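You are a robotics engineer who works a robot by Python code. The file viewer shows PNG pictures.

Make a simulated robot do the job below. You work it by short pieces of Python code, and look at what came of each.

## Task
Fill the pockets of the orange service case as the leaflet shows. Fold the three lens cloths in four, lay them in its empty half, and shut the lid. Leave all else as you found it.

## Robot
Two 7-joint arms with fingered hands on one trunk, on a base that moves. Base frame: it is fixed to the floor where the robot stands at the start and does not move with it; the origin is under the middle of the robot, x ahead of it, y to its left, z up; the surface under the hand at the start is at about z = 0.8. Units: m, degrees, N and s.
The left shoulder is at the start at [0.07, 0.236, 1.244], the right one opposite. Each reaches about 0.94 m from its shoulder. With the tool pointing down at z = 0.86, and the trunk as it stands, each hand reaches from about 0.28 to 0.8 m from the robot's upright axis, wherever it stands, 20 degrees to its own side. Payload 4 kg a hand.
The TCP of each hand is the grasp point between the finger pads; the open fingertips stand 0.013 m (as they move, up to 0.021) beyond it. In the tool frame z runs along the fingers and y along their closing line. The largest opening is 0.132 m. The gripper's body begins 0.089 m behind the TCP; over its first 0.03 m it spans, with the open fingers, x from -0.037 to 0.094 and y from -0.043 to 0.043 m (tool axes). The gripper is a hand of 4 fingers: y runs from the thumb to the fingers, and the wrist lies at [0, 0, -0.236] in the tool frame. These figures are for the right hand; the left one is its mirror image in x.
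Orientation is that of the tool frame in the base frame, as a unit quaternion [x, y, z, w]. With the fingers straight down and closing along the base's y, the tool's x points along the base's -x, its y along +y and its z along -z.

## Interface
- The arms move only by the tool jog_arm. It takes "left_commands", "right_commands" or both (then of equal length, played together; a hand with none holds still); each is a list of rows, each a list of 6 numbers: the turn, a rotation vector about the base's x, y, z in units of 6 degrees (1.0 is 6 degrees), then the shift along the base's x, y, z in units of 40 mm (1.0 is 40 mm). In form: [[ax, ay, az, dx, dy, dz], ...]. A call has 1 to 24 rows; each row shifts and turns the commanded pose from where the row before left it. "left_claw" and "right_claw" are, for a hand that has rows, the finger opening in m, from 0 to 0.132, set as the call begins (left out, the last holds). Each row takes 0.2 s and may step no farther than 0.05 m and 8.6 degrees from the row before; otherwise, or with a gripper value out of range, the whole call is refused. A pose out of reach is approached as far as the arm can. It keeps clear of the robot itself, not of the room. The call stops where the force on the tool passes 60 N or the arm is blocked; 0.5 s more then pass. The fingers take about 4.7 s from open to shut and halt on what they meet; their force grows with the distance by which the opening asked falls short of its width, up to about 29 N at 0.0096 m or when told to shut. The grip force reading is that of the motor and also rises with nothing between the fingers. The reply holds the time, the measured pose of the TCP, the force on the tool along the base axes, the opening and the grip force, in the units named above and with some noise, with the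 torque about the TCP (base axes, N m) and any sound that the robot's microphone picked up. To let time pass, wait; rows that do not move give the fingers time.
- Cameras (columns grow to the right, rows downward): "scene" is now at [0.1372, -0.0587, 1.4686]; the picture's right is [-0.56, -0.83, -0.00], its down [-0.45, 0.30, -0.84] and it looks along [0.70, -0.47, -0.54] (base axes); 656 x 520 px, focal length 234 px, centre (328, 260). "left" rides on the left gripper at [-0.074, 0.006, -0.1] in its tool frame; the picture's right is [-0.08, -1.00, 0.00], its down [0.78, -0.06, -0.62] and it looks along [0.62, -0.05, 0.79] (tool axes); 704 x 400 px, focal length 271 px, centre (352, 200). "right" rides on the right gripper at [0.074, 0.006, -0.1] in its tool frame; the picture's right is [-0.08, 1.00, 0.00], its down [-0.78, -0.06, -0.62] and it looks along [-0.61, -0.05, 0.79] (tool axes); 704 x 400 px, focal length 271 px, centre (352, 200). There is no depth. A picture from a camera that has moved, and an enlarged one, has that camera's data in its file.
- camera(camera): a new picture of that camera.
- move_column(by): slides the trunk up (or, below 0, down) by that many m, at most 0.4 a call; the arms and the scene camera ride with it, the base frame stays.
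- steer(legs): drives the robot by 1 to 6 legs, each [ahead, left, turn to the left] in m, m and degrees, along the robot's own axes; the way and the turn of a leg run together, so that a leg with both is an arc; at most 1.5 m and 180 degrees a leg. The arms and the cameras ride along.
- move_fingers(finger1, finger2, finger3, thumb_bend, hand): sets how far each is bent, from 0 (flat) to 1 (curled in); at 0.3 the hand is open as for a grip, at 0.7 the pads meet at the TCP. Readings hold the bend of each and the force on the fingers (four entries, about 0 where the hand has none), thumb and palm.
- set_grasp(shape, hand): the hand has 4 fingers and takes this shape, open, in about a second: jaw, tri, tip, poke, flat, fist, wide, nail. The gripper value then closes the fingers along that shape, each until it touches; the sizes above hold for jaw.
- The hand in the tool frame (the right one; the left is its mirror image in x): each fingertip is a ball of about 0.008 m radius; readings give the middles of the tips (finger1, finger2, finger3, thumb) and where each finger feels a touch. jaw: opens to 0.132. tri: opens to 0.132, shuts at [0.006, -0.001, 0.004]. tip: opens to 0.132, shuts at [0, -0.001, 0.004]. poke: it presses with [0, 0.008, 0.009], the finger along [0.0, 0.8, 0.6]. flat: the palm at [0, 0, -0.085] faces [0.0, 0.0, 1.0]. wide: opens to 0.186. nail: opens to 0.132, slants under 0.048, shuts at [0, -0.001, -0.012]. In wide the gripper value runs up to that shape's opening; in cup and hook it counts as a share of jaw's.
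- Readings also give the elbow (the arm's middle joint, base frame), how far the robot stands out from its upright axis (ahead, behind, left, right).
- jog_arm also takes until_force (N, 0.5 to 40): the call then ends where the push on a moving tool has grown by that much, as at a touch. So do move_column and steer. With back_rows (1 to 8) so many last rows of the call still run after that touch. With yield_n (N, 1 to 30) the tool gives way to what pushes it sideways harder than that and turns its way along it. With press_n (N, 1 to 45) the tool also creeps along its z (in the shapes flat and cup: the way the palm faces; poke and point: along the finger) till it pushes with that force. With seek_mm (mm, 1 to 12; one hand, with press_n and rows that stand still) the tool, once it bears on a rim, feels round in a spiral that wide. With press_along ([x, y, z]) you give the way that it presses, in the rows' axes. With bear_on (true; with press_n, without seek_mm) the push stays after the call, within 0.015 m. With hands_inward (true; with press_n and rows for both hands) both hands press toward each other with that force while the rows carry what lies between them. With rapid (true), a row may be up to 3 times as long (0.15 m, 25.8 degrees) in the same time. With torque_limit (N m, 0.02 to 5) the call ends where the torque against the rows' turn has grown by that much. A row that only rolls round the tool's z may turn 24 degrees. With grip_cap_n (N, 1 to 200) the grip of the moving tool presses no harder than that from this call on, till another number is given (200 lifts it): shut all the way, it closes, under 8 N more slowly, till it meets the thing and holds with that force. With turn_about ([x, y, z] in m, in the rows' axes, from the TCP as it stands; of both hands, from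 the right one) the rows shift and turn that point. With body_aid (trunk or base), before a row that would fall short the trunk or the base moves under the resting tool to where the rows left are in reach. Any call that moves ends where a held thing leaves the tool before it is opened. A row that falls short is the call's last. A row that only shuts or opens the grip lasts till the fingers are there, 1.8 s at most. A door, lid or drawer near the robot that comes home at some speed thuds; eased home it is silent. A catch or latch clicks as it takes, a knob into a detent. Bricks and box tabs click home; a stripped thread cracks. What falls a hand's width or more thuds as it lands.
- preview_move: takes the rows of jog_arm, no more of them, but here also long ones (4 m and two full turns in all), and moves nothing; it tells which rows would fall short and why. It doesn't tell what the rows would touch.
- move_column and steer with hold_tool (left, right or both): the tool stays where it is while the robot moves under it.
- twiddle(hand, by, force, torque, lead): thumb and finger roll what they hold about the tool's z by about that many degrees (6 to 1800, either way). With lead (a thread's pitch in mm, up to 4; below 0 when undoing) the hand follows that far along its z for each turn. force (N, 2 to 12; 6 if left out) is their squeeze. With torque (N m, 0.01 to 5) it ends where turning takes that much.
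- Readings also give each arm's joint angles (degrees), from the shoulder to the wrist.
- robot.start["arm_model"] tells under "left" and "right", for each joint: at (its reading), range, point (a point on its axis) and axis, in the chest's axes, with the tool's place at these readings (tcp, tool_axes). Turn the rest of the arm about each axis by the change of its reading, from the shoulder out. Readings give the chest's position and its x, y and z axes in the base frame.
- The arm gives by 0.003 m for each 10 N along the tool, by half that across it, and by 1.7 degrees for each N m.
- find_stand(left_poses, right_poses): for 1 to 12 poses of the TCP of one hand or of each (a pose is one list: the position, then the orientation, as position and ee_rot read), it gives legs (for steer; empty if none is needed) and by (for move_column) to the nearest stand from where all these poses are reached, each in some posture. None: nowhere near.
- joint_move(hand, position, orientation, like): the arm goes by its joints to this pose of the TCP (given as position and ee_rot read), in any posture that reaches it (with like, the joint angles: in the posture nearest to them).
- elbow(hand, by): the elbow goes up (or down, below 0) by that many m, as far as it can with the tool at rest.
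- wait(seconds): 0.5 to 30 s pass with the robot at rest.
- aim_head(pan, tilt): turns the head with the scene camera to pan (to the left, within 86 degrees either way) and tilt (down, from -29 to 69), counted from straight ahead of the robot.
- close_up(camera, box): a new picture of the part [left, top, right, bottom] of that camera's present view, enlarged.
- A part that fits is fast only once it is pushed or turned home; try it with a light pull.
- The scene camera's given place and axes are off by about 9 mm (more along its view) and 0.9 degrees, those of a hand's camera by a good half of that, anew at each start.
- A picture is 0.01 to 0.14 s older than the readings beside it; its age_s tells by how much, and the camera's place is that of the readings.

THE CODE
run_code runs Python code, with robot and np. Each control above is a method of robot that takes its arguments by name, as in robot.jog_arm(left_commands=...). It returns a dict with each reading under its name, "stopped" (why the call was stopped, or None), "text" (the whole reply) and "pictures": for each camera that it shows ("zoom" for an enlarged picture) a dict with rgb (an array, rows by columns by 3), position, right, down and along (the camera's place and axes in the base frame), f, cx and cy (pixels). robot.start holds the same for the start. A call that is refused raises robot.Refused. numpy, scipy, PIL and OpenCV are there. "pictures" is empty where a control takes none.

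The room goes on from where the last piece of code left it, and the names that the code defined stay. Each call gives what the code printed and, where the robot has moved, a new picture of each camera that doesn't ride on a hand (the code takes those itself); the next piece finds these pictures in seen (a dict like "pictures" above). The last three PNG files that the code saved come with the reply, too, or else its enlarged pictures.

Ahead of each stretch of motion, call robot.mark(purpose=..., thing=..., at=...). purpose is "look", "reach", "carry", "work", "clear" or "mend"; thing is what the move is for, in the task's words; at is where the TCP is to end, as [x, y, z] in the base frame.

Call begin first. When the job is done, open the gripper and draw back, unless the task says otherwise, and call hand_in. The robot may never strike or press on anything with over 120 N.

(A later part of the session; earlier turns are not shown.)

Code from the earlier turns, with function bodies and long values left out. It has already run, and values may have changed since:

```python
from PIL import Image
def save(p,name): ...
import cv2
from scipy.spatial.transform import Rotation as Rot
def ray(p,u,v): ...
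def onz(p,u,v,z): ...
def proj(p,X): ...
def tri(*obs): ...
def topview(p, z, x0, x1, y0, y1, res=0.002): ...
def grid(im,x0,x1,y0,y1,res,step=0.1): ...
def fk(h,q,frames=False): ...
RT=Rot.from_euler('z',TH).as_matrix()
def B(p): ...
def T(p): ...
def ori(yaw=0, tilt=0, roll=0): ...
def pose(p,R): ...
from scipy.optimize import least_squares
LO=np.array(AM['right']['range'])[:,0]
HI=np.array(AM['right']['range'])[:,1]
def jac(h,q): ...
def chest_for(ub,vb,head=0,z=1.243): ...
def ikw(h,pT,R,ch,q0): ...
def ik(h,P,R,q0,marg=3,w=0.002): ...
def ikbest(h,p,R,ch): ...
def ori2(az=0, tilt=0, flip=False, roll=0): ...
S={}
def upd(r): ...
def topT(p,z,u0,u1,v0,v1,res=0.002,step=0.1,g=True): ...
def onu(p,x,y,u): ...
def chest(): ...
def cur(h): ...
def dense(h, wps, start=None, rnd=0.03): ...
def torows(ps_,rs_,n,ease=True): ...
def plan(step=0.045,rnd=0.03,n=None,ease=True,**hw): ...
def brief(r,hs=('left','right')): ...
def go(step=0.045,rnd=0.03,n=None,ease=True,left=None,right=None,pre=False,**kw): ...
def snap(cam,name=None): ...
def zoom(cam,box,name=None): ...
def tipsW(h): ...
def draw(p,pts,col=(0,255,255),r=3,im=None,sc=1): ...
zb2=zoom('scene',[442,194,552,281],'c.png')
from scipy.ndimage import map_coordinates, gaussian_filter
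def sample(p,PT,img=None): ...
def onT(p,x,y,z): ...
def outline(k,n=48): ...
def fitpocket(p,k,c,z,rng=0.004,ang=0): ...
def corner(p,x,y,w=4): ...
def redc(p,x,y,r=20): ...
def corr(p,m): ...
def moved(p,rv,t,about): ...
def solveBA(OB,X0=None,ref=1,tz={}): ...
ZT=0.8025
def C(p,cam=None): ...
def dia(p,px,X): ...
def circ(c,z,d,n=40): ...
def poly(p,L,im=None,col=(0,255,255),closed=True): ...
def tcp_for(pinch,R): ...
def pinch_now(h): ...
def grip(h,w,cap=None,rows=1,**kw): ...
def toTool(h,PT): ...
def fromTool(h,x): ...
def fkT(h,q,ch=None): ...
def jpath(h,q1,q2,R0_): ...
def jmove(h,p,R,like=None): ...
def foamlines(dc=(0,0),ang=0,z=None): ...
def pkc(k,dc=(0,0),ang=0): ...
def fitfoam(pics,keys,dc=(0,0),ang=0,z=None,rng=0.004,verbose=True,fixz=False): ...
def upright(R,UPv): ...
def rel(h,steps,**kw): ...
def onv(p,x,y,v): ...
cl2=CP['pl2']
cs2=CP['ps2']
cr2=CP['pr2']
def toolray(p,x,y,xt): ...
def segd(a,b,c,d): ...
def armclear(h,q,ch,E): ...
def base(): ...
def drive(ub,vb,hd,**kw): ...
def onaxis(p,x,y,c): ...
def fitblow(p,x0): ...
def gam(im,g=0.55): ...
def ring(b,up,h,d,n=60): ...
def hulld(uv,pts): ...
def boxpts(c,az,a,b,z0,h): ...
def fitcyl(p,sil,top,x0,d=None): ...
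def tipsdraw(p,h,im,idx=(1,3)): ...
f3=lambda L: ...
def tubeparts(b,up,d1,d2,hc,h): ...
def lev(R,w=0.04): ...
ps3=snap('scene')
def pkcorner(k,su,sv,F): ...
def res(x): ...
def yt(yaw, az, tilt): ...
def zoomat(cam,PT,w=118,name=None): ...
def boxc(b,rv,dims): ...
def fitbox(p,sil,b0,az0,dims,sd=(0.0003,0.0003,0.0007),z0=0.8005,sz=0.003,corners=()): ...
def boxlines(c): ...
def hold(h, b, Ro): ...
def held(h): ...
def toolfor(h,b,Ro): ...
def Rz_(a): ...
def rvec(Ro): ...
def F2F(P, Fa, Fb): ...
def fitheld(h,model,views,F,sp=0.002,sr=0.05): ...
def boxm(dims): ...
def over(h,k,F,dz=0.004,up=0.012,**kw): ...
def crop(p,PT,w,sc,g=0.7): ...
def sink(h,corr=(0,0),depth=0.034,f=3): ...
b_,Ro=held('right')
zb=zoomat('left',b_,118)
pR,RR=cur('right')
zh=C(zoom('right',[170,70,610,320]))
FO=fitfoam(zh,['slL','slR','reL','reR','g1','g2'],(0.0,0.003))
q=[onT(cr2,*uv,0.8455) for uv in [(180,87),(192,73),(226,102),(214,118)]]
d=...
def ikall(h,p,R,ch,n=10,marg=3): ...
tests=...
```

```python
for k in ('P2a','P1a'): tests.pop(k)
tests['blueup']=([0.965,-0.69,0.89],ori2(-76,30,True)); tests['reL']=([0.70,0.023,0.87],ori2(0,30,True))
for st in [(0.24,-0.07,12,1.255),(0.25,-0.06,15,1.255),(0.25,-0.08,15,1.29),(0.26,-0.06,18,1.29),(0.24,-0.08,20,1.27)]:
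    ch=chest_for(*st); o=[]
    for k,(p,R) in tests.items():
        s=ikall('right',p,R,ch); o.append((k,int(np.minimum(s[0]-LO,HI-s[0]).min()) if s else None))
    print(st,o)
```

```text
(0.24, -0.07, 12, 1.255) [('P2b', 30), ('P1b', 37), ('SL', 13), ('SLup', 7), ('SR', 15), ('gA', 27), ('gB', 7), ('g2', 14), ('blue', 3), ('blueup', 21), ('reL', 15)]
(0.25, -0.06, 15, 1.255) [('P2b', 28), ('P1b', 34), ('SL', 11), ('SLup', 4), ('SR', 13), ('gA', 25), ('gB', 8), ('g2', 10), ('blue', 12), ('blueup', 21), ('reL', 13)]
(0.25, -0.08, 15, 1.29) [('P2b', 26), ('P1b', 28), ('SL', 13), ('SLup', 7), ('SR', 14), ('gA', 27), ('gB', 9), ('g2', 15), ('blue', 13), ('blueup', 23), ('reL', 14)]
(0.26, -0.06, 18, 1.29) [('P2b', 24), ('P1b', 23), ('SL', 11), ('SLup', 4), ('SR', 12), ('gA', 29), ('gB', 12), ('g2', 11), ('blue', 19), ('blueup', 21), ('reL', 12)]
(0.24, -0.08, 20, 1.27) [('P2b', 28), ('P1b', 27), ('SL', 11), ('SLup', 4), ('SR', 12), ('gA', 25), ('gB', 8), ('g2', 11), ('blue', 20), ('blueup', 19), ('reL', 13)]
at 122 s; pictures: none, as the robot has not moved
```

```python
robot.mark(purpose='reach',thing='first reflector',at=list(B([0.826,-0.508,0.812])))
r=upd(robot.move_column(by=0.035))
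r=drive(0.245,-0.08,15)
Rk=lev(ori2(-15,33,True),0.076)
Rw=[([0.79,-0.33,0.95],ori2(-8,30,True)),([0.82,-0.50,0.91],Rk),(tcp_for([0.824,-0.508,0.865],Rk),Rk)]
go(right=Rw,pre=True)
```

```text
leg [-0.045  0.05  -1.7  ] -> [ 0.24  -0.079 15.2  ]
left T [0.8297 0.2722 1.2041] z [ 0.53 -0.19 -0.83] w 0.0255 grip 0.1 F [0.8 0.5 0.2] q [127.3, 45.1, -113.1, 98.7, -56.6, 14.0, -139.8]
right T [ 0.7263 -0.0588  0.9664] z [ 0.5  -0.08 -0.86] w 0.027 grip 0.1 F [-0.7 -0.1  0.1] q [115.4, 6.3, -125.7, 126.9, -72.5, -17.7, -46.1]
13 rows; every row is in reach
right fingertips at the last pose, as now bent (base frame): [[0.553, -0.847, 0.889], [0.588, -0.778, 0.865], [0.517, -0.828, 0.868], [0.613, -0.742, 0.865]]
at 125 s; pictures: scene
```

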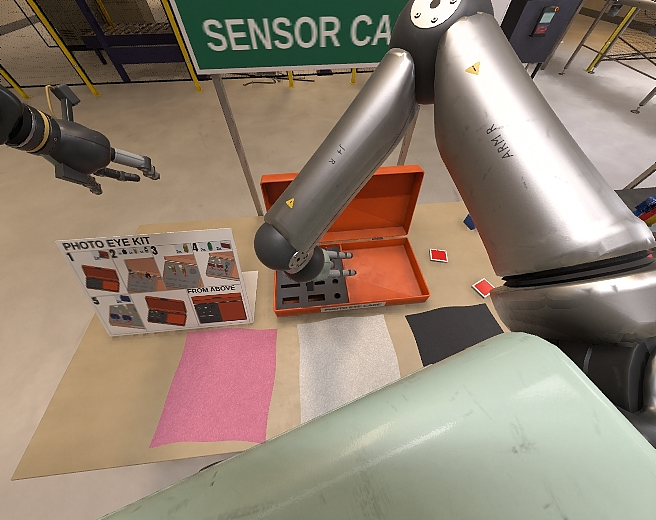

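```python
r=go(right=Rw,right_claw=0.074)
za=C(zoom('right',[210,70,500,235],'a.png')); snap('right','b.png');
```

```text
right T [ 0.822  -0.5087  0.869 ] z [ 0.52 -0.16 -0.84] w 0.0731 grip 0.2 F [0.1 0.6 0.9] q [96.0, 95.4, -126.0, 113.8, -36.0, -35.1, -144.5]
["right joints allow a turn about the tool's z of: [320.0, -20.0]"]
at 129 s; pictures: scene, a.png, b.png
```

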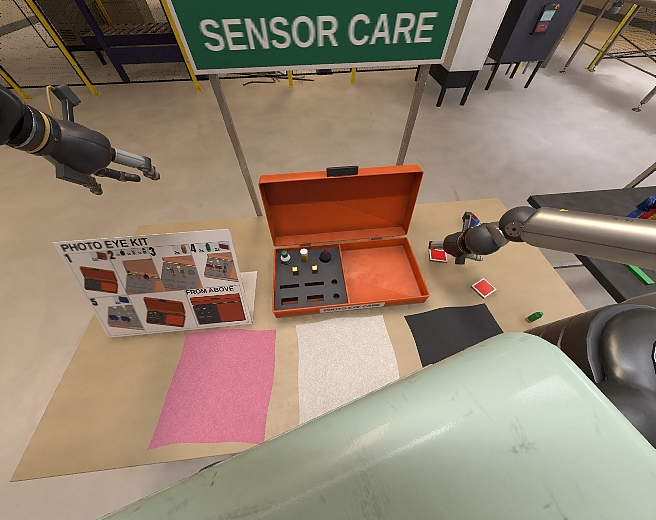

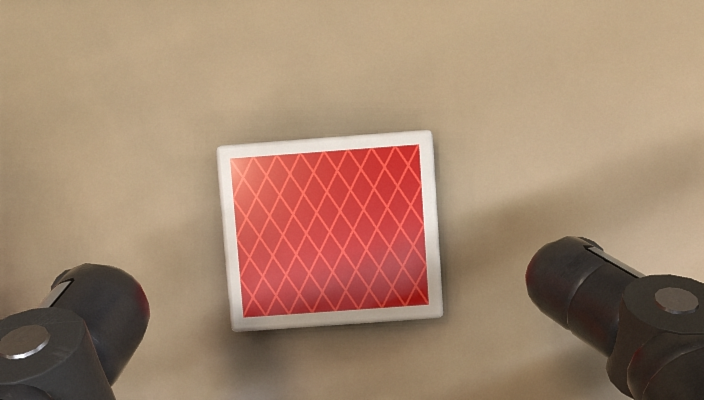

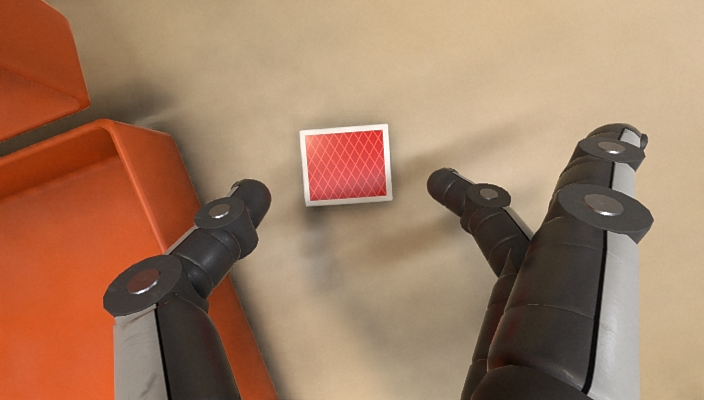

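```python
DR=np.array([0.051,0.059,0.0094])
xr=fitbox(za,[(240,145),(410,131),(433,150),(442,300),(425,319),(250,330),(230,315),(218,165)],[0.84,-0.511],-15,DR,sd=(0.0007,0.0005,0.0005))
az=np.degrees(xr[3]); dvec=np.array([np.cos(xr[3]),np.sin(xr[3]),0])
Rk=lev(ori2(az,33,True),0.076)
g=xr[:3]-dvec*(xr[4]/2-0.0085); g[2]=0.819
tg=tcp_for(g,Rk)
r=go(right=[(tg+[0,0,0.012],Rk),(tg,Rk)],step=0.016,rnd=0.008)
r=rel('right',[[0,0,-0.002]]*8,until_force=2.5)
print(pinch_now('right'),(tipsW('right')@RT).round(4),S['right_finger forces'])
za=C(zoom('right',[190,40,510,222])); Image.fromarray(tipsdraw(za,'right',poly(za,boxlines(boxc(xr[:3],[0,0,xr[3]],xr[4:]))))).save('a.png')
zs=zoomat('scene',xr[:3],110,'b.png')
```

```text
box [ 0.8389 -0.5099  0.8029] -15.3 [0.0512 0.0591 0.0095] [-0.5  0.6 -0.1  0.3  0.4 -0.3  0.5 -0.3  0.3  0.2  0.1  0.8]
right T [ 0.8197 -0.5049  0.8222] z [ 0.52 -0.16 -0.84] w 0.0731 grip 0.0 F [-0.1 -0.   0.8] q [89.9, 89.7, -130.7, 109.7, -24.4, -35.6, -144.8]
["right joints allow a turn about the tool's z of: [310.0, -20.0]"]
right T [ 0.8198 -0.5044  0.8141] z [ 0.52 -0.16 -0.84] w 0.0731 grip 0.0 F [-0.4 -0.   1.6] q [88.6, 88.4, -131.2, 108.7, -22.4, -35.3, -144.7]
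STOPPED stopped in row 6 (right hand): the force on the tool changed by as much as was asked; the commanded pose now lies on the row's line, as far along as the tool got
["right joints allow a turn about the tool's z of: [310.0, -30.0]", "stopped in row 6 (right hand): the force on the tool changed by as much as was asked; the commanded pose now lies on the row's line, as far along as the tool got"]
[ 0.8225 -0.5042  0.8112] [[ 0.8068 -0.6026  0.8347]
 [ 0.8102 -0.5489  0.8113]
 [ 0.7676 -0.5969  0.8129]
 [ 0.8349 -0.4595  0.8111]] [0.0, 0.1, 0.1, 0.1, 1.0, 0.1]
at 132 s; pictures: scene, a.png, b.png
```

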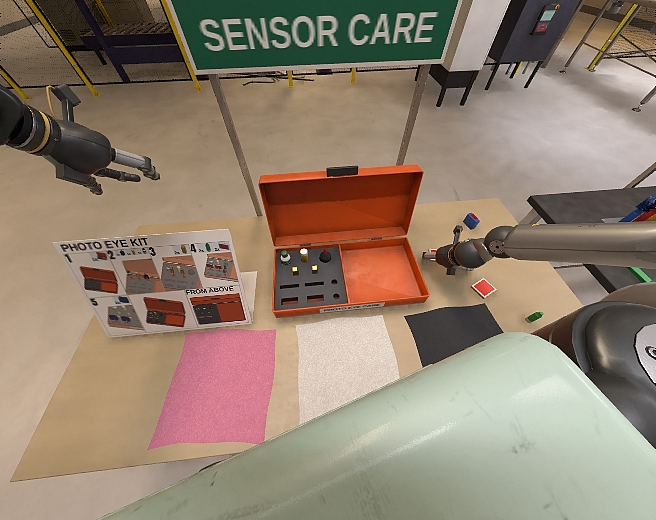

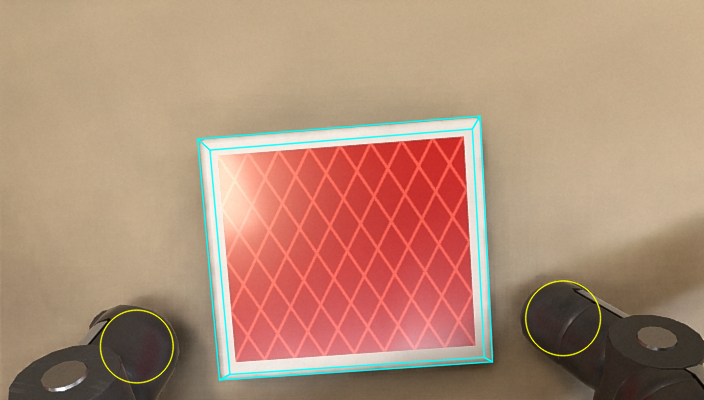

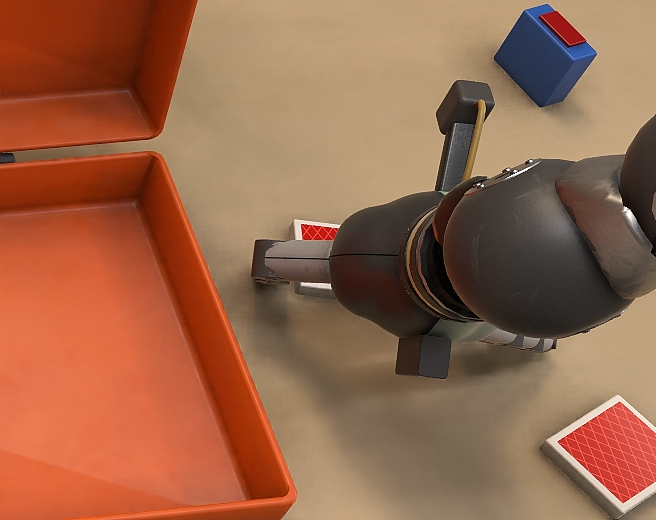

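```python
r=upd(robot.jog_arm(right_commands=[[0]*6]*3,press_n=2.5,press_along=[0,0,-1])); brief(r,['right']); print(S['right_finger forces'])
r=grip('right',0.048,cap=15)
print((tipsW('right')@RT).round(4))
za=C(zoom('right',[190,40,510,222])); Image.fromarray(tipsdraw(za,'right',poly(za,boxlines(boxc(xr[:3],[0,0,xr[3]],xr[4:]))))).save('a.png')
```

```text
right T [ 0.8195 -0.5042  0.8146] z [ 0.52 -0.16 -0.84] w 0.0748 grip 0.0 F [-0.7 -0.2  2.8] q [88.6, 88.5, -131.2, 108.7, -22.4, -35.2, -144.8]
["right joints allow a turn about the tool's z of: [310.0, -30.0]"]
[0.1, 0.0, 0.0, 0.0, 2.2, 0.0]
right T [ 0.8205 -0.5043  0.8149] z [ 0.52 -0.16 -0.84] w 0.0531 grip 15.2 F [0.5 0.8 3.4] q [88.6, 88.4, -131.1, 108.7, -22.6, -35.5, -144.7]
["right joints allow a turn about the tool's z of: [310.0, -30.0]"]
[0.0, 13.2, 0.2, 0.0, 14.2, 0.1] [[0.0237, 0.0907, -0.0033], [0.0006, 0.0334, 0.0046], [-0.0228, 0.0919, -0.0027], [0.0002, -0.038, 0.004]]
[[ 0.8131 -0.5962  0.8323]
 [ 0.8142 -0.5373  0.812 ]
 [ 0.7754 -0.5872  0.8065]
 [ 0.8331 -0.4685  0.8109]]
at 134 s; pictures: scene, a.png
```

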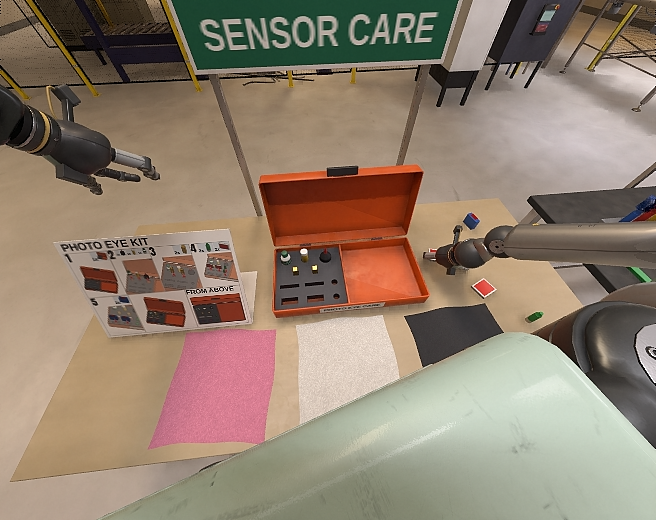

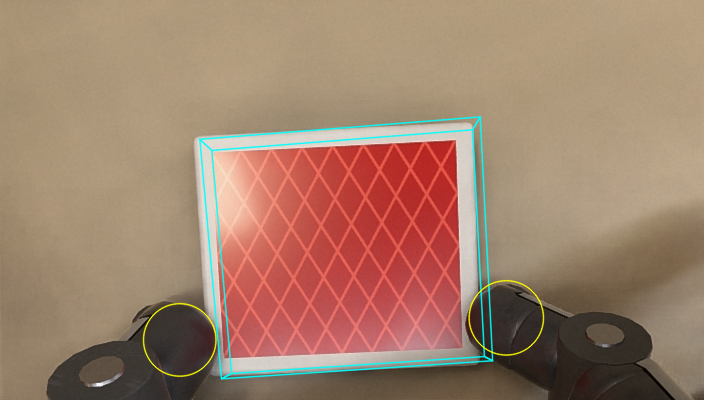

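```python
hold('right',xr[:3]+[0.0003,0.0012,0],Rz_(az))
robot.mark(purpose='carry',thing='first reflector',at=list(B([0.755,-0.06,0.86])))
r=rel('right',[[0,0,0.004],[0,0,0.008],[0,0,0.014],[0,0,0.018],[0,0,0.012]])
b_,Ro=held('right'); print(S['right_finger forces'])
za=C(zoom('right',[190,40,510,222])); Image.fromarray(poly(za,boxlines(boxc(b_,rvec(Ro),xr[4:])))).save('a.png')
```

```text
right T [ 0.8198 -0.5052  0.8695] z [ 0.52 -0.16 -0.84] w 0.0496 grip 4.4 F [0.  0.2 0.3] q [92.9, 95.1, -123.2, 114.5, -36.1, -35.6, -143.7]
["right joints allow a turn about the tool's z of: [310.0, -30.0]"]
[0.0, 5.0, 0.0, 0.0, 4.3, 0.0]
at 136 s; pictures: scene, a.png
```

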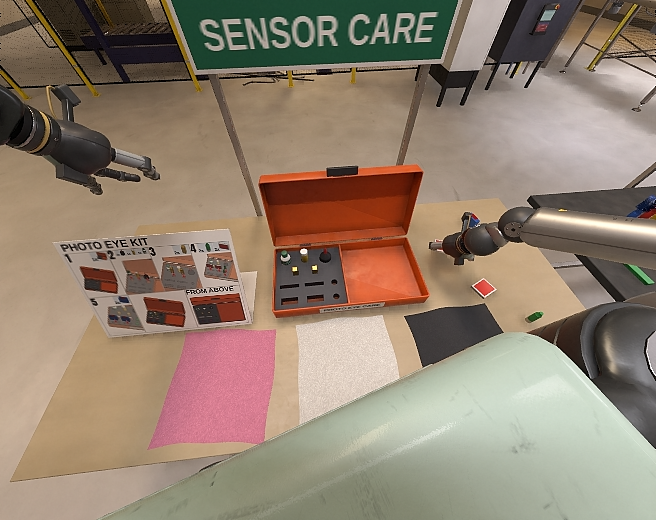

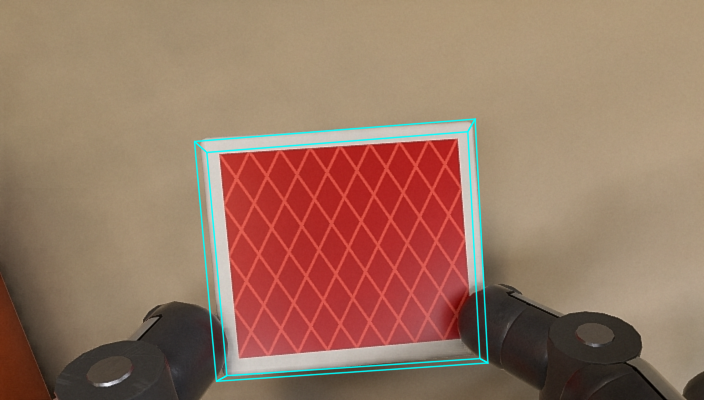

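```python
zz=C(zoom('right',[250,85,450,215])); Image.fromarray(cv2.resize(gam(zz['rgb'],0.7),None,fx=1.6,fy=1.6,interpolation=cv2.INTER_CUBIC)).save('a.png')
zs=zoomat('scene',b_,110); crop(zs,b_,200,4).save('b.png')
print((tipsW('right')@RT).round(4)); print([l for l in r['text'].split('\n') if 'touch' in l or 'feel' in l], S.keys())
```

```text
crop origin 232 162 scale 4
[[ 0.8165 -0.5911  0.8825]
 [ 0.8141 -0.5353  0.8665]
 [ 0.7791 -0.5796  0.8581]
 [ 0.8313 -0.4712  0.8663]]
['right_touch: [-, [-0.0008, 0.0313, 0.0135], -, [-0.0014, -0.0277, 0.0049]]'] dict_keys(['stopped', 't', 'left_position', 'left_ee_rot', 'left_contact_force', 'left_moment', 'left_width', 'left_finger_force', 'left_shape', 'left_bend', 'left_finger forces', 'left_fingertips', 'left_joint angles', 'left_elbow', 'right_position', 'right_ee_rot', 'right_contact_force', 'right_moment', 'right_width', 'right_finger_force', 'right_shape', 'right_bend', 'right_finger forces', 'right_fingertips', 'right_joint angles', 'right_elbow', 'trunk travel left (down, up)', 'robot x, y, heading', 'stands out', 'chest position', 'chest axes', 'head pan, tilt', 'arm_model', "left joints allow a turn about the tool's z of", "right joints allow a turn about the tool's z of", 'taken', '2.71 times; it has an f, cx and cy of its own', '1.29 times; it has an f, cx and cy of its own', '6.15 times; it has an f, cx and cy of its own', '2.22 times; it has an f, cx and cy of its own', '2.52 times; it has an f, cx and cy of its own', '3.20 times; it has an f, cx and cy of its own', '5.97 times; it has an f, cx and cy of its own', '5.96 times; it has an f, cx and cy of its own', '5.78 times; it has an f, cx and cy of its own', '3.06 times; it has an f, cx and cy of its own', '4.40 times; it has an f, cx and cy of its own',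 'left_mean force', 'right_mean force', 'right_touch', '1.60 times; it has an f, cx and cy of its own', 'stopped in row 11 (right hand)', '2.70 times; it has an f, cx and cy of its own', 'left_touch', '1.82 times; it has an f, cx and cy of its own', '2.51 times; it has an f, cx and cy of its own', '2.35 times; it has an f, cx and cy of its own', '1.85 times; it has an f, cx and cy of its own', 'stopped in row 5 (left hand)', 'stopped in row 8 (left hand)', 'left hand out of reach, approached as far as the arm can', '3.91 times; it has an f, cx and cy of its own', '2.93 times; it has an f, cx and cy of its own', '3.05 times; it has an f, cx and cy of its own', '2.42 times; it has an f, cx and cy of its own', '1.95 times; it has an f, cx and cy of its own', '3.51 times; it has an f, cx and cy of its own', 'stopped in row 10 (right hand)', '4.69 times; it has an f, cx and cy of its own', '1.80 times; it has an f, cx and cy of its own', 'stopped in row 10 (left hand)', 'stopped in row 6 (right hand)', '2.20 times; it has an f, cx and cy of its own', '3.08 times; it has an f, cx and cy of its own'])
at 136 s; pictures: a.png, b.png
```

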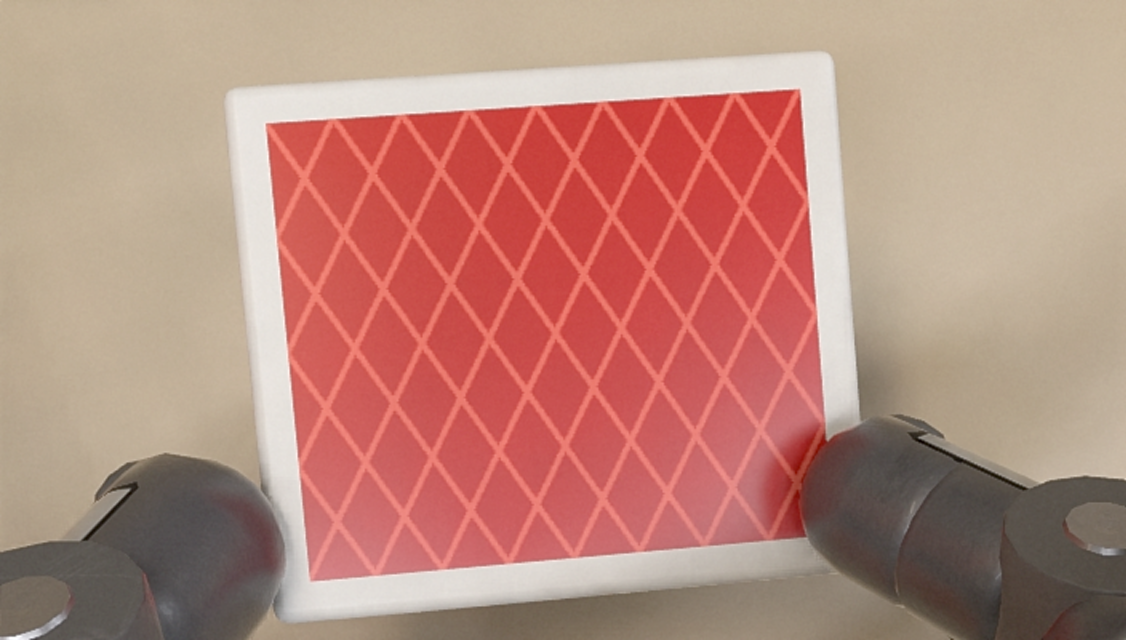

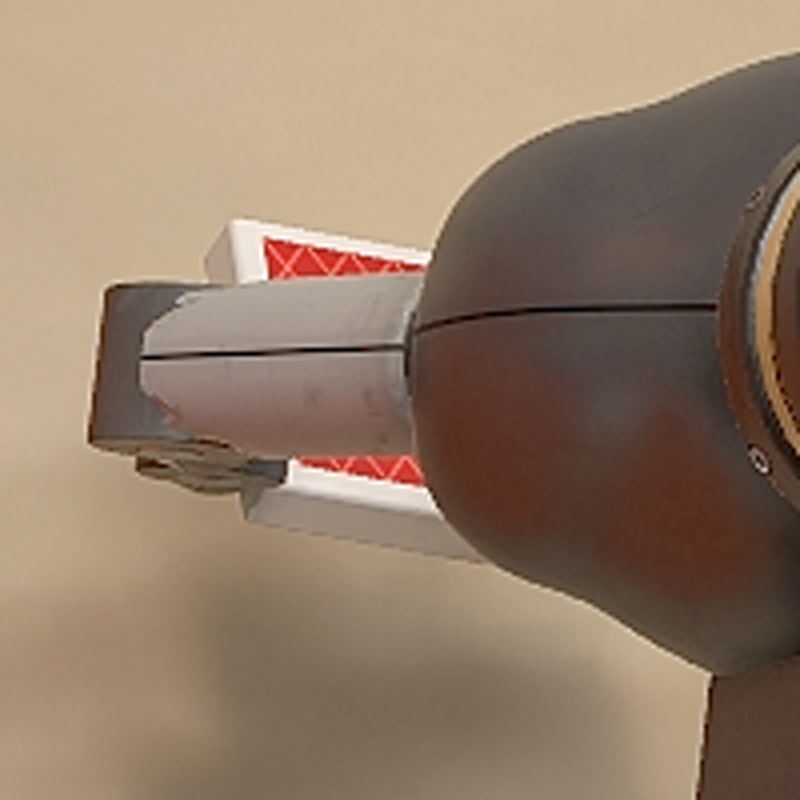

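```python
robot.mark(purpose='mend',thing='first reflector',at=list(B([0.82,-0.505,0.815])))
r=rel('right',[[0,0,-0.008],[0,0,-0.014],[0,0,-0.014],[0,0,-0.008],[0,0,-0.004],[0,0,-0.002]])
print(S['right_finger forces'],S.get('right_touch'))
r=grip('right',0.072)
za=C(zoom('right',[190,40,510,222],'a.png'))
```

```text
right T [ 0.8198 -0.5053  0.8202] z [ 0.52 -0.16 -0.84] w 0.049 grip 3.4 F [0.1 0.3 1.7] q [86.6, 89.4, -127.8, 109.3, -23.8, -35.4, -144.9]
["right joints allow a turn about the tool's z of: [310.0, -20.0]"]
[0.0, 3.5, 0.0, 0.0, 3.1, 0.0] [None, [-0.0018, 0.0312, 0.0144], None, [-0.0008, -0.0282, 0.005]]
right T [ 0.8197 -0.5052  0.8195] z [ 0.52 -0.16 -0.84] w 0.0725 grip 0.0 F [-0.1  0.2  0.8] q [86.5, 89.3, -127.8, 109.3, -23.7, -35.4, -144.9]
["right joints allow a turn about the tool's z of: [310.0, -20.0]"]
[0.0, 0.1, 0.1, 0.0, 0.1, 0.1] [[0.0233, 0.1027, -0.0118], [0.0004, 0.0453, 0.0055], [-0.0235, 0.0958, -0.007], [0.0005, -0.0449, 0.0037]]
at 139 s; pictures: scene, a.png
```

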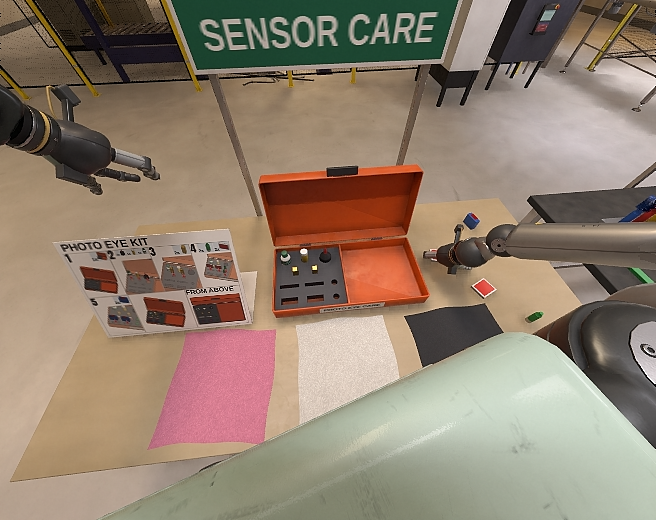

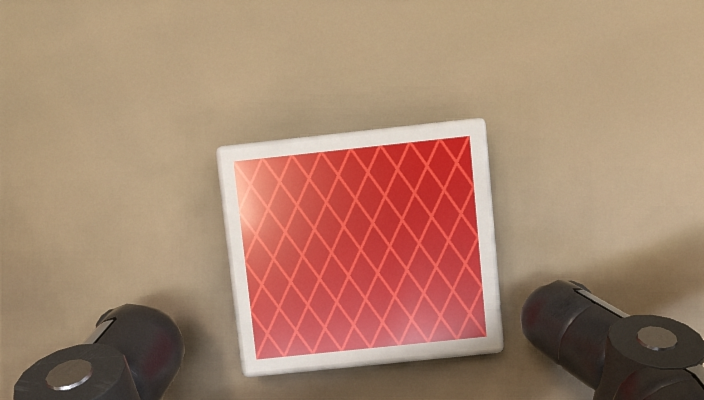

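```python
def redquad(p):
    im=p['rgb'].astype(np.float32); sc=(im[...,0]-im[...,1])/(im.sum(2)+30)
    m=cv2.morphologyEx((sc>0.10).astype(np.uint8),cv2.MORPH_CLOSE,np.ones((5,5),np.uint8))
    n,l,st,ce=cv2.connectedComponentsWithStats(m); k=1+np.argmax(st[1:,4])
    c=max(cv2.findContours((l==k).astype(np.uint8),cv2.RETR_EXTERNAL,cv2.CHAIN_APPROX_NONE)[0],key=len); hull=cv2.convexHull(c)
    q=cv2.approxPolyDP(hull,12,True)[:,0].astype(float); return q
zz=C(zoom('right',[250,80,450,220])); save(zz,'a.png')
def edgefit(p,a,b,w=5,ch=None):
    im=p['rgb'].astype(np.float32); g=gaussian_filter(im[...,1] if ch is None else ch,0.8)
    a=np.array(a,float);b=np.array(b,float); d=(b-a)/np.linalg.norm(b-a); n=np.array([-d[1],d[0]]); s=np.arange(-w,w,0.1); P=[]
    for t in np.linspace(0.08,0.92,60):
        Q=a+(b-a)*t+np.outer(s,n); v=map_coordinates(g,[Q[:,1]-0.5,Q[:,0]-0.5],order=3); P.append(Q[np.argmax(np.abs(np.gradient(v)))])
    vx,vy,x0,y0=cv2.fitLine(np.array(P,np.float32),cv2.DIST_HUBER,0.3,0.01,0.01).ravel(); return np.array([x0,y0]),np.array([vx,vy])
def quadref(p,q,w=5):
    L=[edgefit(p,q[i],q[(i+1)%4],w) for i in range(4)]; o=[]
    for i in range(4):
        (a,d),(b,e)=L[i-1],L[i]; o.append(a+d*np.linalg.solve(np.c_[d,-e],b-a)[0])
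    return np.array(o)
sc=zz['f']/za['f']; q0=(np.array([(234,160),(470,136),(486,337),(257,359)])-[za['cx'],za['cy']])*sc+[zz['cx'],zz['cy']]
q=quadref(zz,q0); print(q)
def res(x):
    R=Rot.from_rotvec(x[3:6]).as_matrix(); P=x[:3]+np.array([[1,1,0],[1,-1,0],[-1,-1,0],[-1,1,0]])*[x[6]/2,0.0522/2,0]@R.T
    return (proj(zz,P@RT.T)-q).ravel()
s=least_squares(res,[0.839,-0.51,0.812,0,0,-0.26,0.044],x_scale=[.001]*3+[.01]*3+[.001]); R=Rot.from_rotvec(s.x[3:6]).as_matrix(); print(s.x,s.fun.round(2),R[:,2],np.degrees(np.arctan2(R[1,0],R[0,0])))
```

```text
[[197.8681  95.7376]
 [504.883   62.5386]
 [526.9126 323.2916]
 [227.7916 353.1486]]
[ 0.8381 -0.5137  0.8112  0.0126  0.0031 -0.236   0.0442] [ 0.05  0.01  0.04 -0.02 -0.05 -0.06 -0.04  0.07] [ 0.0016 -0.0129  0.9999] -13.520372860887598
at 139 s; pictures: a.png
```

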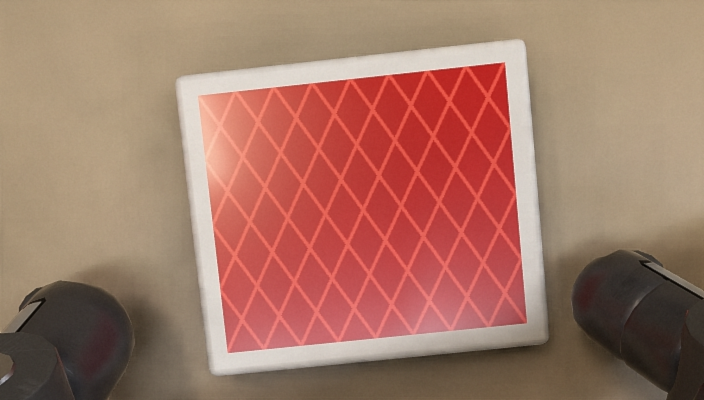

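```python
def platepose(p,b0,R0_,w=6):
    RED=np.array([[1,1,0],[1,-1,0],[-1,-1,0],[-1,1,0]])*[0.0442/2,0.0522/2,0]+[0,0,0.0095]
    x=np.r_[b0,0,0,0]
    for ww in (w*2,w,3):
        q=quadref(p,proj(p,(x[:3]+RED@(Rot.from_rotvec(x[3:]).as_matrix()@R0_).T)@RT.T),ww)
        s=least_squares(lambda x:(proj(p,(x[:3]+RED@(Rot.from_rotvec(x[3:]).as_matrix()@R0_).T)@RT.T)-q).ravel(),x,x_scale=[.001]*3+[.01]*3); x=s.x
    R=Rot.from_rotvec(x[3:]).as_matrix()@R0_; print('plate',x[:3].round(4),'normal',R[:,2].round(4),'az',np.degrees(np.arctan2(R[1,0],R[0,0])).round(1),'res',np.abs(s.fun).max().round(2)); return x[:3],R
bp=s.x[:3]-R[:,2]*0.0095; Rpl=R.copy()
def plategrip(bp,Rpl,tilt,flip=True,s_=0.0085,roll=-0.0008/0.076):
    Rk=RT@Rpl@RT.T@ori2(0,tilt,flip)@Rot.from_euler('x',roll).as_matrix()
    return bp+Rpl@[-(0.0256-s_),0,0.008],Rk
g,Rk=plategrip(bp,Rpl,28)
tg=tcp_for(g+[0,0,0.004],Rk)
r=go(right=[(tg,Rk)],n=4)
r=upd(robot.jog_arm(right_commands=[[0]*6]*6,press_n=5,press_along=[0,0,-1])); brief(r,['right']); print(S['right_finger forces'],S['right_touch'],(tipsW('right')@RT).round(4),g)
```

```text
right T [ 0.8189 -0.51    0.8176] z [ 0.46 -0.11 -0.88] w 0.0716 grip 0.0 F [0.  0.2 0.8] q [87.8, 89.6, -126.0, 106.4, -29.6, -27.8, -145.0]
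["right joints allow a turn about the tool's z of: [310.0, -20.0]"]
right T [ 0.8195 -0.5101  0.8136] z [ 0.46 -0.11 -0.88] w 0.0716 grip 0.1 F [ 0.4 -0.1  6.6] q [87.0, 89.0, -126.4, 105.8, -28.4, -27.9, -145.0]
["right joints allow a turn about the tool's z of: [310.0, -20.0]"]
[0.0, 4.5, 0.0, 0.0, 1.4, 0.0] [None, [-0.0054, 0.0456, 0.0138], None, [-0.006, -0.0506, 0.0129]] [[ 0.8091 -0.6134  0.8347]
 [ 0.8113 -0.5536  0.809 ]
 [ 0.7702 -0.6036  0.813 ]
 [ 0.8318 -0.4673  0.811 ]] [ 0.8215 -0.5097  0.8097]
at 142 s; pictures: scene
```

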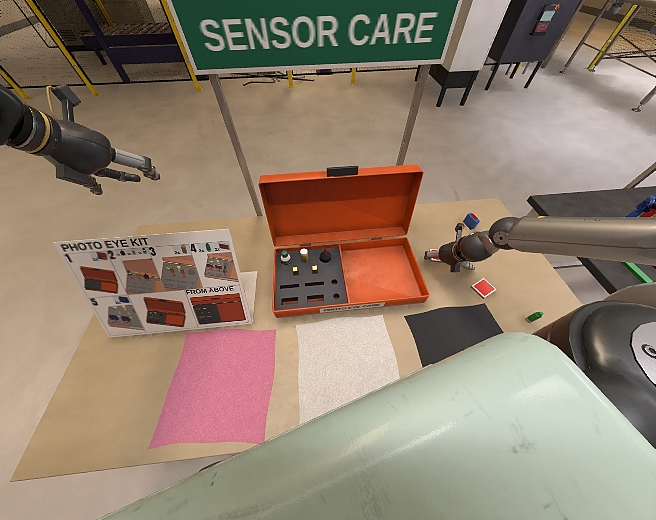

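```python
r=grip('right',0.048,cap=8); print(S['right_touch'],(tipsW('right')@RT).round(4))
zz=C(zoom('right',[250,80,450,220],'a.png')); bp,Rpl=platepose(zz,bp,Rpl)
robot.mark(purpose='carry',thing='first reflector',at=list(B([0.755,-0.06,0.86])))
r=rel('right',[[0,0,0.004],[0,0,0.008],[0,0,0.008]]); print(S['right_finger forces'],S['right_touch'],S['right_fingertips'])
zz=C(zoom('right',[250,80,450,220],'b.png')); bp,Rpl=platepose(zz,bp+[0,0,0.018],Rpl); print(Rpl.T@(tipsW('right')@RT-bp).T)
```

```text
right T [ 0.8201 -0.5088  0.8134] z [ 0.46 -0.11 -0.88] w 0.056 grip 8.1 F [0.  1.1 5. ] q [87.0, 88.9, -126.3, 105.8, -28.3, -27.6, -145.0]
["right joints allow a turn about the tool's z of: [310.0, -20.0]"]
[0.0, 7.1, 0.0, 0.0, 9.1, 0.0] [[0.023, 0.0948, -0.0068], [0.0004, 0.0344, 0.0037], [-0.0229, 0.095, -0.0065], [0.0003, -0.0378, 0.0033]]
[None, [-0.0012, 0.0298, 0.006], None, [-0.0018, -0.0352, 0.0068]] [[ 0.8138 -0.6051  0.8295]
 [ 0.8138 -0.5427  0.81  ]
 [ 0.7746 -0.5953  0.8076]
 [ 0.831  -0.4725  0.8109]]
plate [ 0.8369 -0.5123  0.809 ] normal [ 0.2947 -0.2462  0.9233] az -9.4 res 4.03
right T [ 0.8195 -0.5103  0.8319] z [ 0.46 -0.11 -0.88] w 0.0554 grip 8.4 F [-0.1  0.2  0.2] q [88.6, 91.2, -123.8, 107.8, -32.9, -27.9, -144.9]
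["right joints allow a turn about the tool's z of: [310.0, -20.0]"]
[0.0, 7.3, 0.1, 0.0, 6.9, 0.0] [None, [0.0003, 0.0285, 0.0055], None, [-0.0011, -0.0308, 0.0053]] [[0.0228, 0.0778, 0.0037], [0.0001, 0.035, 0.0055], [-0.0227, 0.0862, 0.0005], [0.0003, -0.0378, 0.0033]]
plate [ 0.8377 -0.5122  0.8246] normal [ 0.1339 -0.098   0.9861] az -13.6 res 4.26
[[ 0.0009 -0.0159 -0.0375 -0.0166]
 [-0.0794 -0.0374 -0.089   0.0354]
 [ 0.0199  0.0023 -0.0043 -0.0001]]
at 144 s; pictures: scene, a.png, b.png
```

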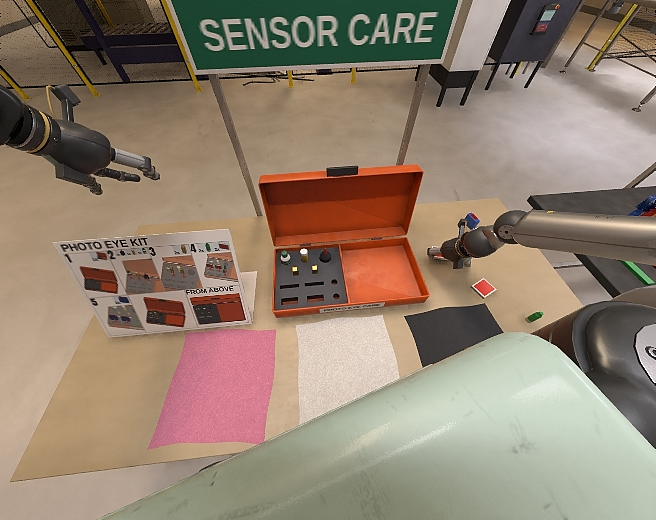

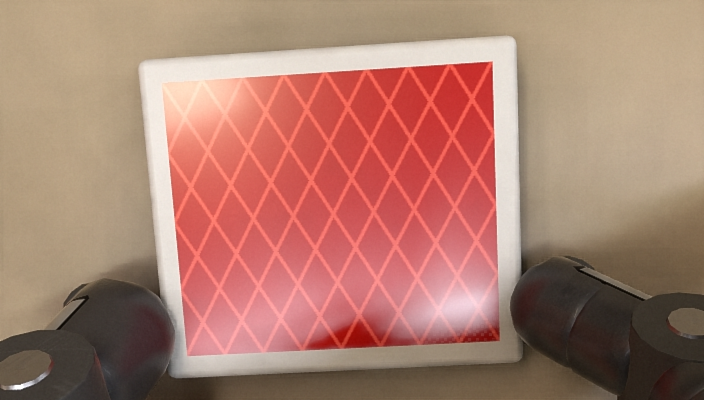

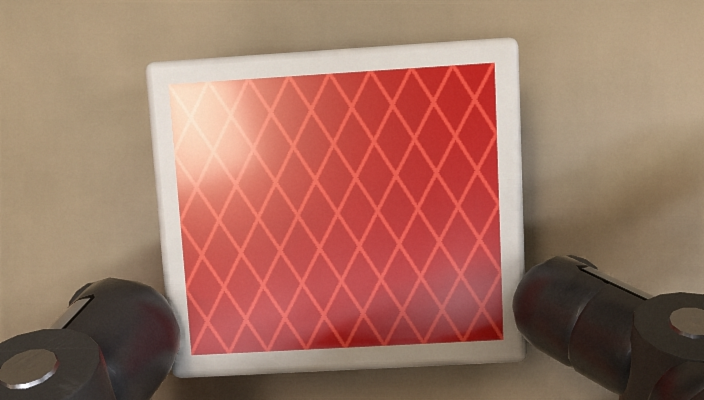

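```python
def edgefit(p,a,b,w=5,ch=None):
    im=p['rgb'].astype(np.float32); g=gaussian_filter((im[...,0]-im[...,2])/(im.sum(2)+30),0.8)
    a=np.array(a,float);b=np.array(b,float); d=(b-a)/np.linalg.norm(b-a); n=np.array([-d[1],d[0]]); s=np.arange(-w,w,0.1); P=[];V=[]
    for t in np.linspace(0.05,0.95,80):
        Q=a+(b-a)*t+np.outer(s,n); v=np.abs(np.gradient(map_coordinates(g,[Q[:,1]-0.5,Q[:,0]-0.5],order=3))); P.append(Q[np.argmax(v)]);V.append(v.max())
    P=np.array(P,np.float32);V=np.array(V); P=P[V>0.35*np.percentile(V,80)]
    vx,vy,x0,y0=cv2.fitLine(P,cv2.DIST_L1,0,0.01,0.01).ravel(); return np.array([x0,y0]),np.array([vx,vy])
def platefromq(p,q,b0,R0_):
    RED=np.array([[1,1,0],[1,-1,0],[-1,-1,0],[-1,1,0]])*[0.0442/2,0.0522/2,0]+[0,0,0.0095]
    s=least_squares(lambda x:(proj(p,(x[:3]+RED@(Rot.from_rotvec(x[3:]).as_matrix()@R0_).T)@RT.T)-q).ravel(),np.r_[b0,0,0,0],x_scale=[.001]*3+[.01]*3); x=s.x
    R=Rot.from_rotvec(x[3:]).as_matrix()@R0_; print('plate',x[:3].round(4),'normal',R[:,2].round(4),'x',R[:,0].round(3),'res',np.abs(s.fun).max().round(2)); return x[:3],R
q=quadref(zz,np.array([(169,85),(495,62),(504,340),(191,355)]),4); print(q)
bp,Rpl=platefromq(zz,q,bp,Rz_(-13)); print((Rpl.T@(tipsW('right')@RT-bp).T).T)
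hold('right',bp,Rpl)
RUP=np.array([[0,0,-1],[0,-1,0],[-1,0,0.]]).T
def platetarget(k,F,dz,du=0):
    Ro=Rz_(np.degrees(F[1]))@RUP; c=np.r_[pkc(k,*F[:2]),F[2]+dz]+[du,0,0]
    return toolfor('right',c-Ro@[0.0256,0,0.00475],Ro)
hr=platetarget('slR',FO,0.03,-0.006); print(hr[0],T(hr[1][:,2]))
pR,RR=cur('right')
Rw=[(pR+[0,0,0.07],RR),([0.81,-0.46,0.94],yt(135,-8,35)),([0.78,-0.28,0.96],yt(75,5,48)),([0.755,-0.11,0.94],yt(15,3,58)),hr]
go(right=Rw,pre=True)
```

```text
[[168.7681  84.5063]
 [494.0239  63.314 ]
 [503.3607 339.4709]
 [191.8315 355.0565]]
plate [ 0.838  -0.5137  0.8188] normal [ 0.0408 -0.0222  0.9989] x [ 0.968 -0.247 -0.045] res 0.24
[[ 0.0026 -0.0788  0.0212]
 [-0.0163 -0.0362  0.0078]
 [-0.0381 -0.0876  0.0009]
 [-0.0177  0.0366  0.0092]]
[ 0.7398 -0.056   0.9095] [ 0.8608  0.0128 -0.5088]
23 rows; every row is in reach
right fingertips at the last pose, as now bent (base frame): [[0.693, -0.23, 0.887], [0.691, -0.275, 0.907], [0.715, -0.228, 0.929], [0.666, -0.343, 0.909]]
at 144 s; pictures: scene
```

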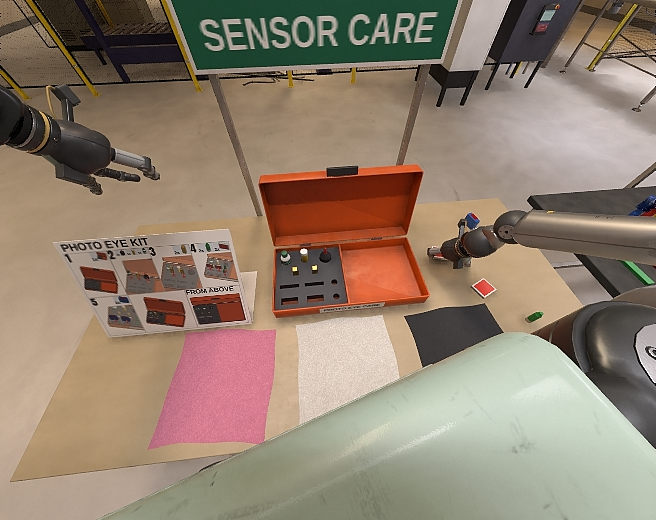

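```python
r=go(right=Rw); print(S['right_finger forces'],S['right_touch'],S['right_fingertips'])
p=snap('right','a.png'); zz=C(zoom('right',[250,80,450,220]))
b_,Ro=held('right'); Image.fromarray(poly(zz,boxlines(boxc(b_,rvec(Ro),xr[4:])))).save('b.png')
zb=zoomat('left',[0.75,-0.05,0.85],200); Image.fromarray(gam(zb['rgb'],0.7)).save('c.png')
```

```text
right T [ 0.7401 -0.057   0.9096] z [ 0.86  0.01 -0.51] w 0.056 grip 8.2 F [0.  0.5 0.7] q [-16.0, -6.0, -42.2, 122.4, 67.9, -29.0, -123.2]
["right joints allow a turn about the tool's z of: [10.0, -50.0]"]
[0.0, 7.2, 0.0, 0.0, 7.1, 0.0] [None, [-0.0003, 0.03, 0.005], None, [-0.0009, -0.0303, 0.0054]] [[0.0228, 0.0773, 0.0024], [0.0001, 0.035, 0.0055], [-0.0229, 0.0777, 0.0038], [0.0003, -0.0378, 0.0033]]
at 154 s; pictures: scene, a.png, b.png, c.png
```

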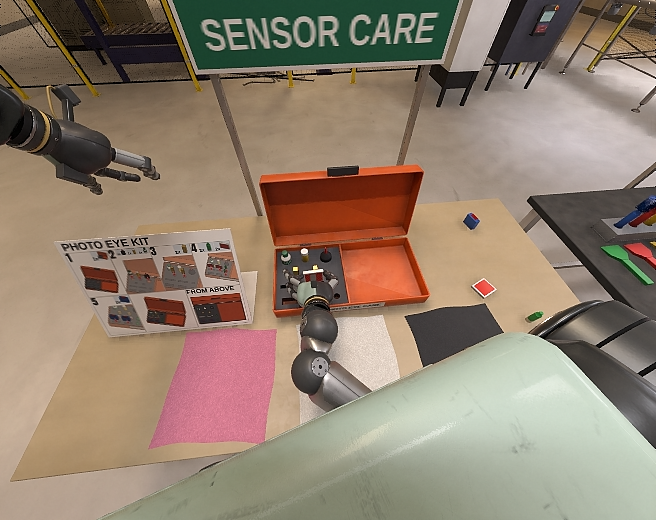

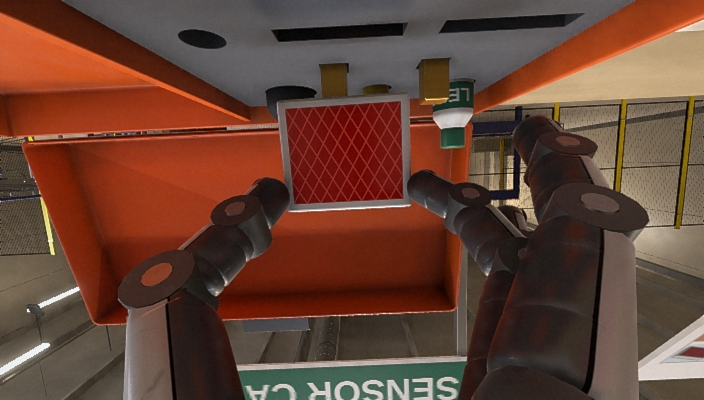

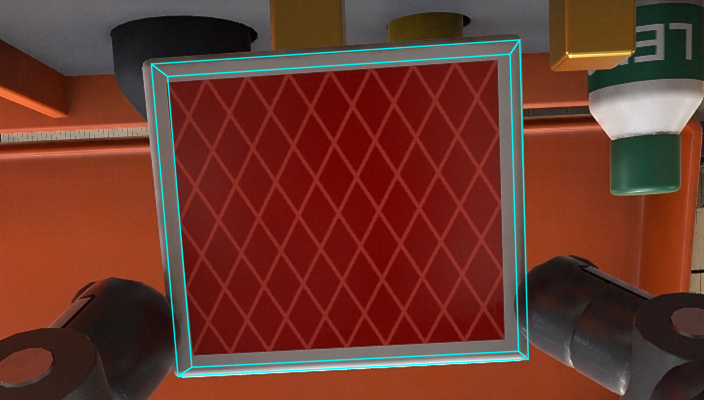

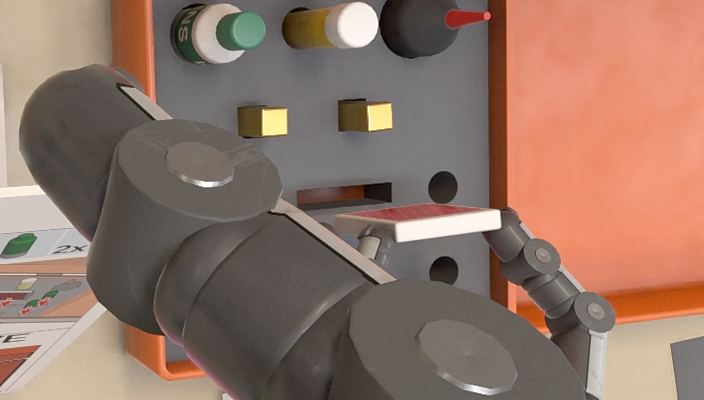

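```python
print(T(S['right_elbow']))
q=quadref(zz,np.array([(168,82),(497,59),(504,339),(191,355)]),4)
bp,Rpl=platefromq(zz,q,b_,Ro); hold('right',bp,Rpl); print(np.degrees(rvec(Rpl@RUP.T)))
zh=C(zoom('right',[160,0,600,250])); Image.fromarray(gam(zh['rgb'],0.7)).save('a.png')
FO2=fitfoam(zh,['slL','slR','g1'],(-0.002,0.0),0.01,0.832,rng=0.007)
Image.fromarray(gam(poly(zh,foamlines(*FO2)),0.7)).save('a.png')
FOl=fitfoam(zb,['slR','g1','g2'],(0.0,0.0),0.01,0.832,rng=0.006,fixz=True)
c=boxc(bp,rvec(Rpl),xr[4:])
Image.fromarray(gam(poly(zb,foamlines(*FOl)+boxlines(F2F(c,FO2,FOl))),0.7)).save('b.png')
print((c@RT).round(4),pkc('slR',*FO2[:2]))
```

```text
[ 0.2884 -0.2514  0.9539]
plate [ 0.7511 -0.0586  0.8897] normal [-0.9988 -0.0131  0.0472] x [-0.047 -0.007 -0.999] res 0.27
[-0.3815  2.7006  0.7624]
foam dc [-0.0028 -0.0039] ang -1.02 z 0.8325 [('slL', [-0.0, 0.1], [-0.0, 0.6]), ('slR', [0.1, -0.1], [0.2, 0.1]), ('g1', [-0.0, 0.1], [-0.2])]
foam dc [-0.0048 -0.0022] ang 0.01 z 0.832 [('slR', [0.2, 0.3], [0.1, 0.5]), ('g1', [0.0, -0.0], [-0.0]), ('g2', [-0.2, -0.3], [-0.0])]
[[ 0.7408 -0.0885  0.8648]
 [ 0.74   -0.0294  0.8644]
 [ 0.7425 -0.029   0.9156]
 [ 0.7433 -0.0881  0.9159]
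 [ 0.7503 -0.0884  0.8644]
 [ 0.7495 -0.0292  0.864 ]
 [ 0.7519 -0.0289  0.9151]
 [ 0.7527 -0.088   0.9155]] [ 0.7522 -0.0585]
at 154 s; pictures: a.png, b.png
```

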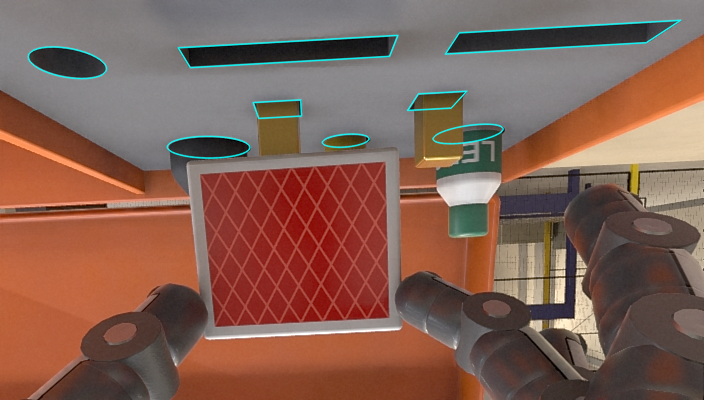

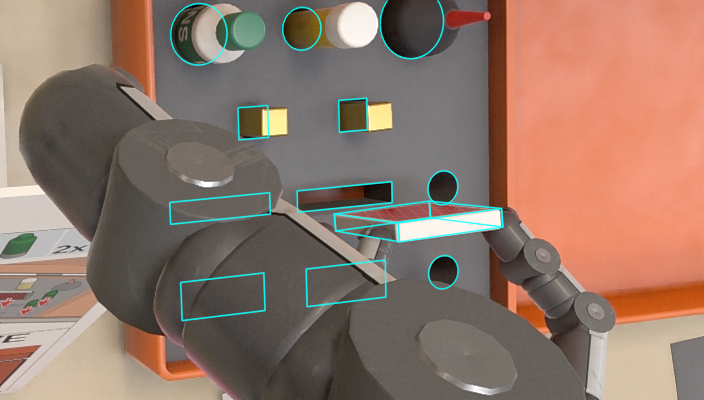

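```python
tg,Rq=platetarget('slR',FO2,0.004); print(tg,T(Rq[:,2]))
r=go(right=[(tg+[0,0,0.012],Rq),(tg,Rq)],step=0.014,rnd=0.008)
def plateshow(k,F):
    b_,Ro=held('right'); c=boxc(b_,rvec(Ro),xr[4:])@RT; m=c[[0,1,4,5]].mean(0); print('edge mid',m.round(4),'slot',pkc(k,*F[:2]).round(4),round(F[2],4),'rot',np.degrees(rvec(Ro@RUP.T)).round(1)); return m
m=plateshow('slR',FO2)
zh=C(zoom('right',[250,60,450,174])); Image.fromarray(gam(zh['rgb'],0.7)).save('a.png')
zb=zoomat('left',m,118); Image.fromarray(gam(zb['rgb'],0.7)).save('b.png')
```

```text
[ 0.7451 -0.0567  0.8815] [ 0.8847 -0.0102 -0.4661]
right T [ 0.7449 -0.0566  0.8813] z [ 0.88 -0.01 -0.47] w 0.056 grip 7.7 F [-0.4  0.4  0.9] q [-16.2, -3.8, -41.9, 116.1, 64.3, -24.1, -113.4]
["right joints allow a turn about the tool's z of: [30.0, -60.0]"]
edge mid [ 0.752  -0.0585  0.8364] slot [ 0.7522 -0.0585] 0.8325 rot [-0.2 -0.  -1. ]
at 155 s; pictures: scene, a.png, b.png
```

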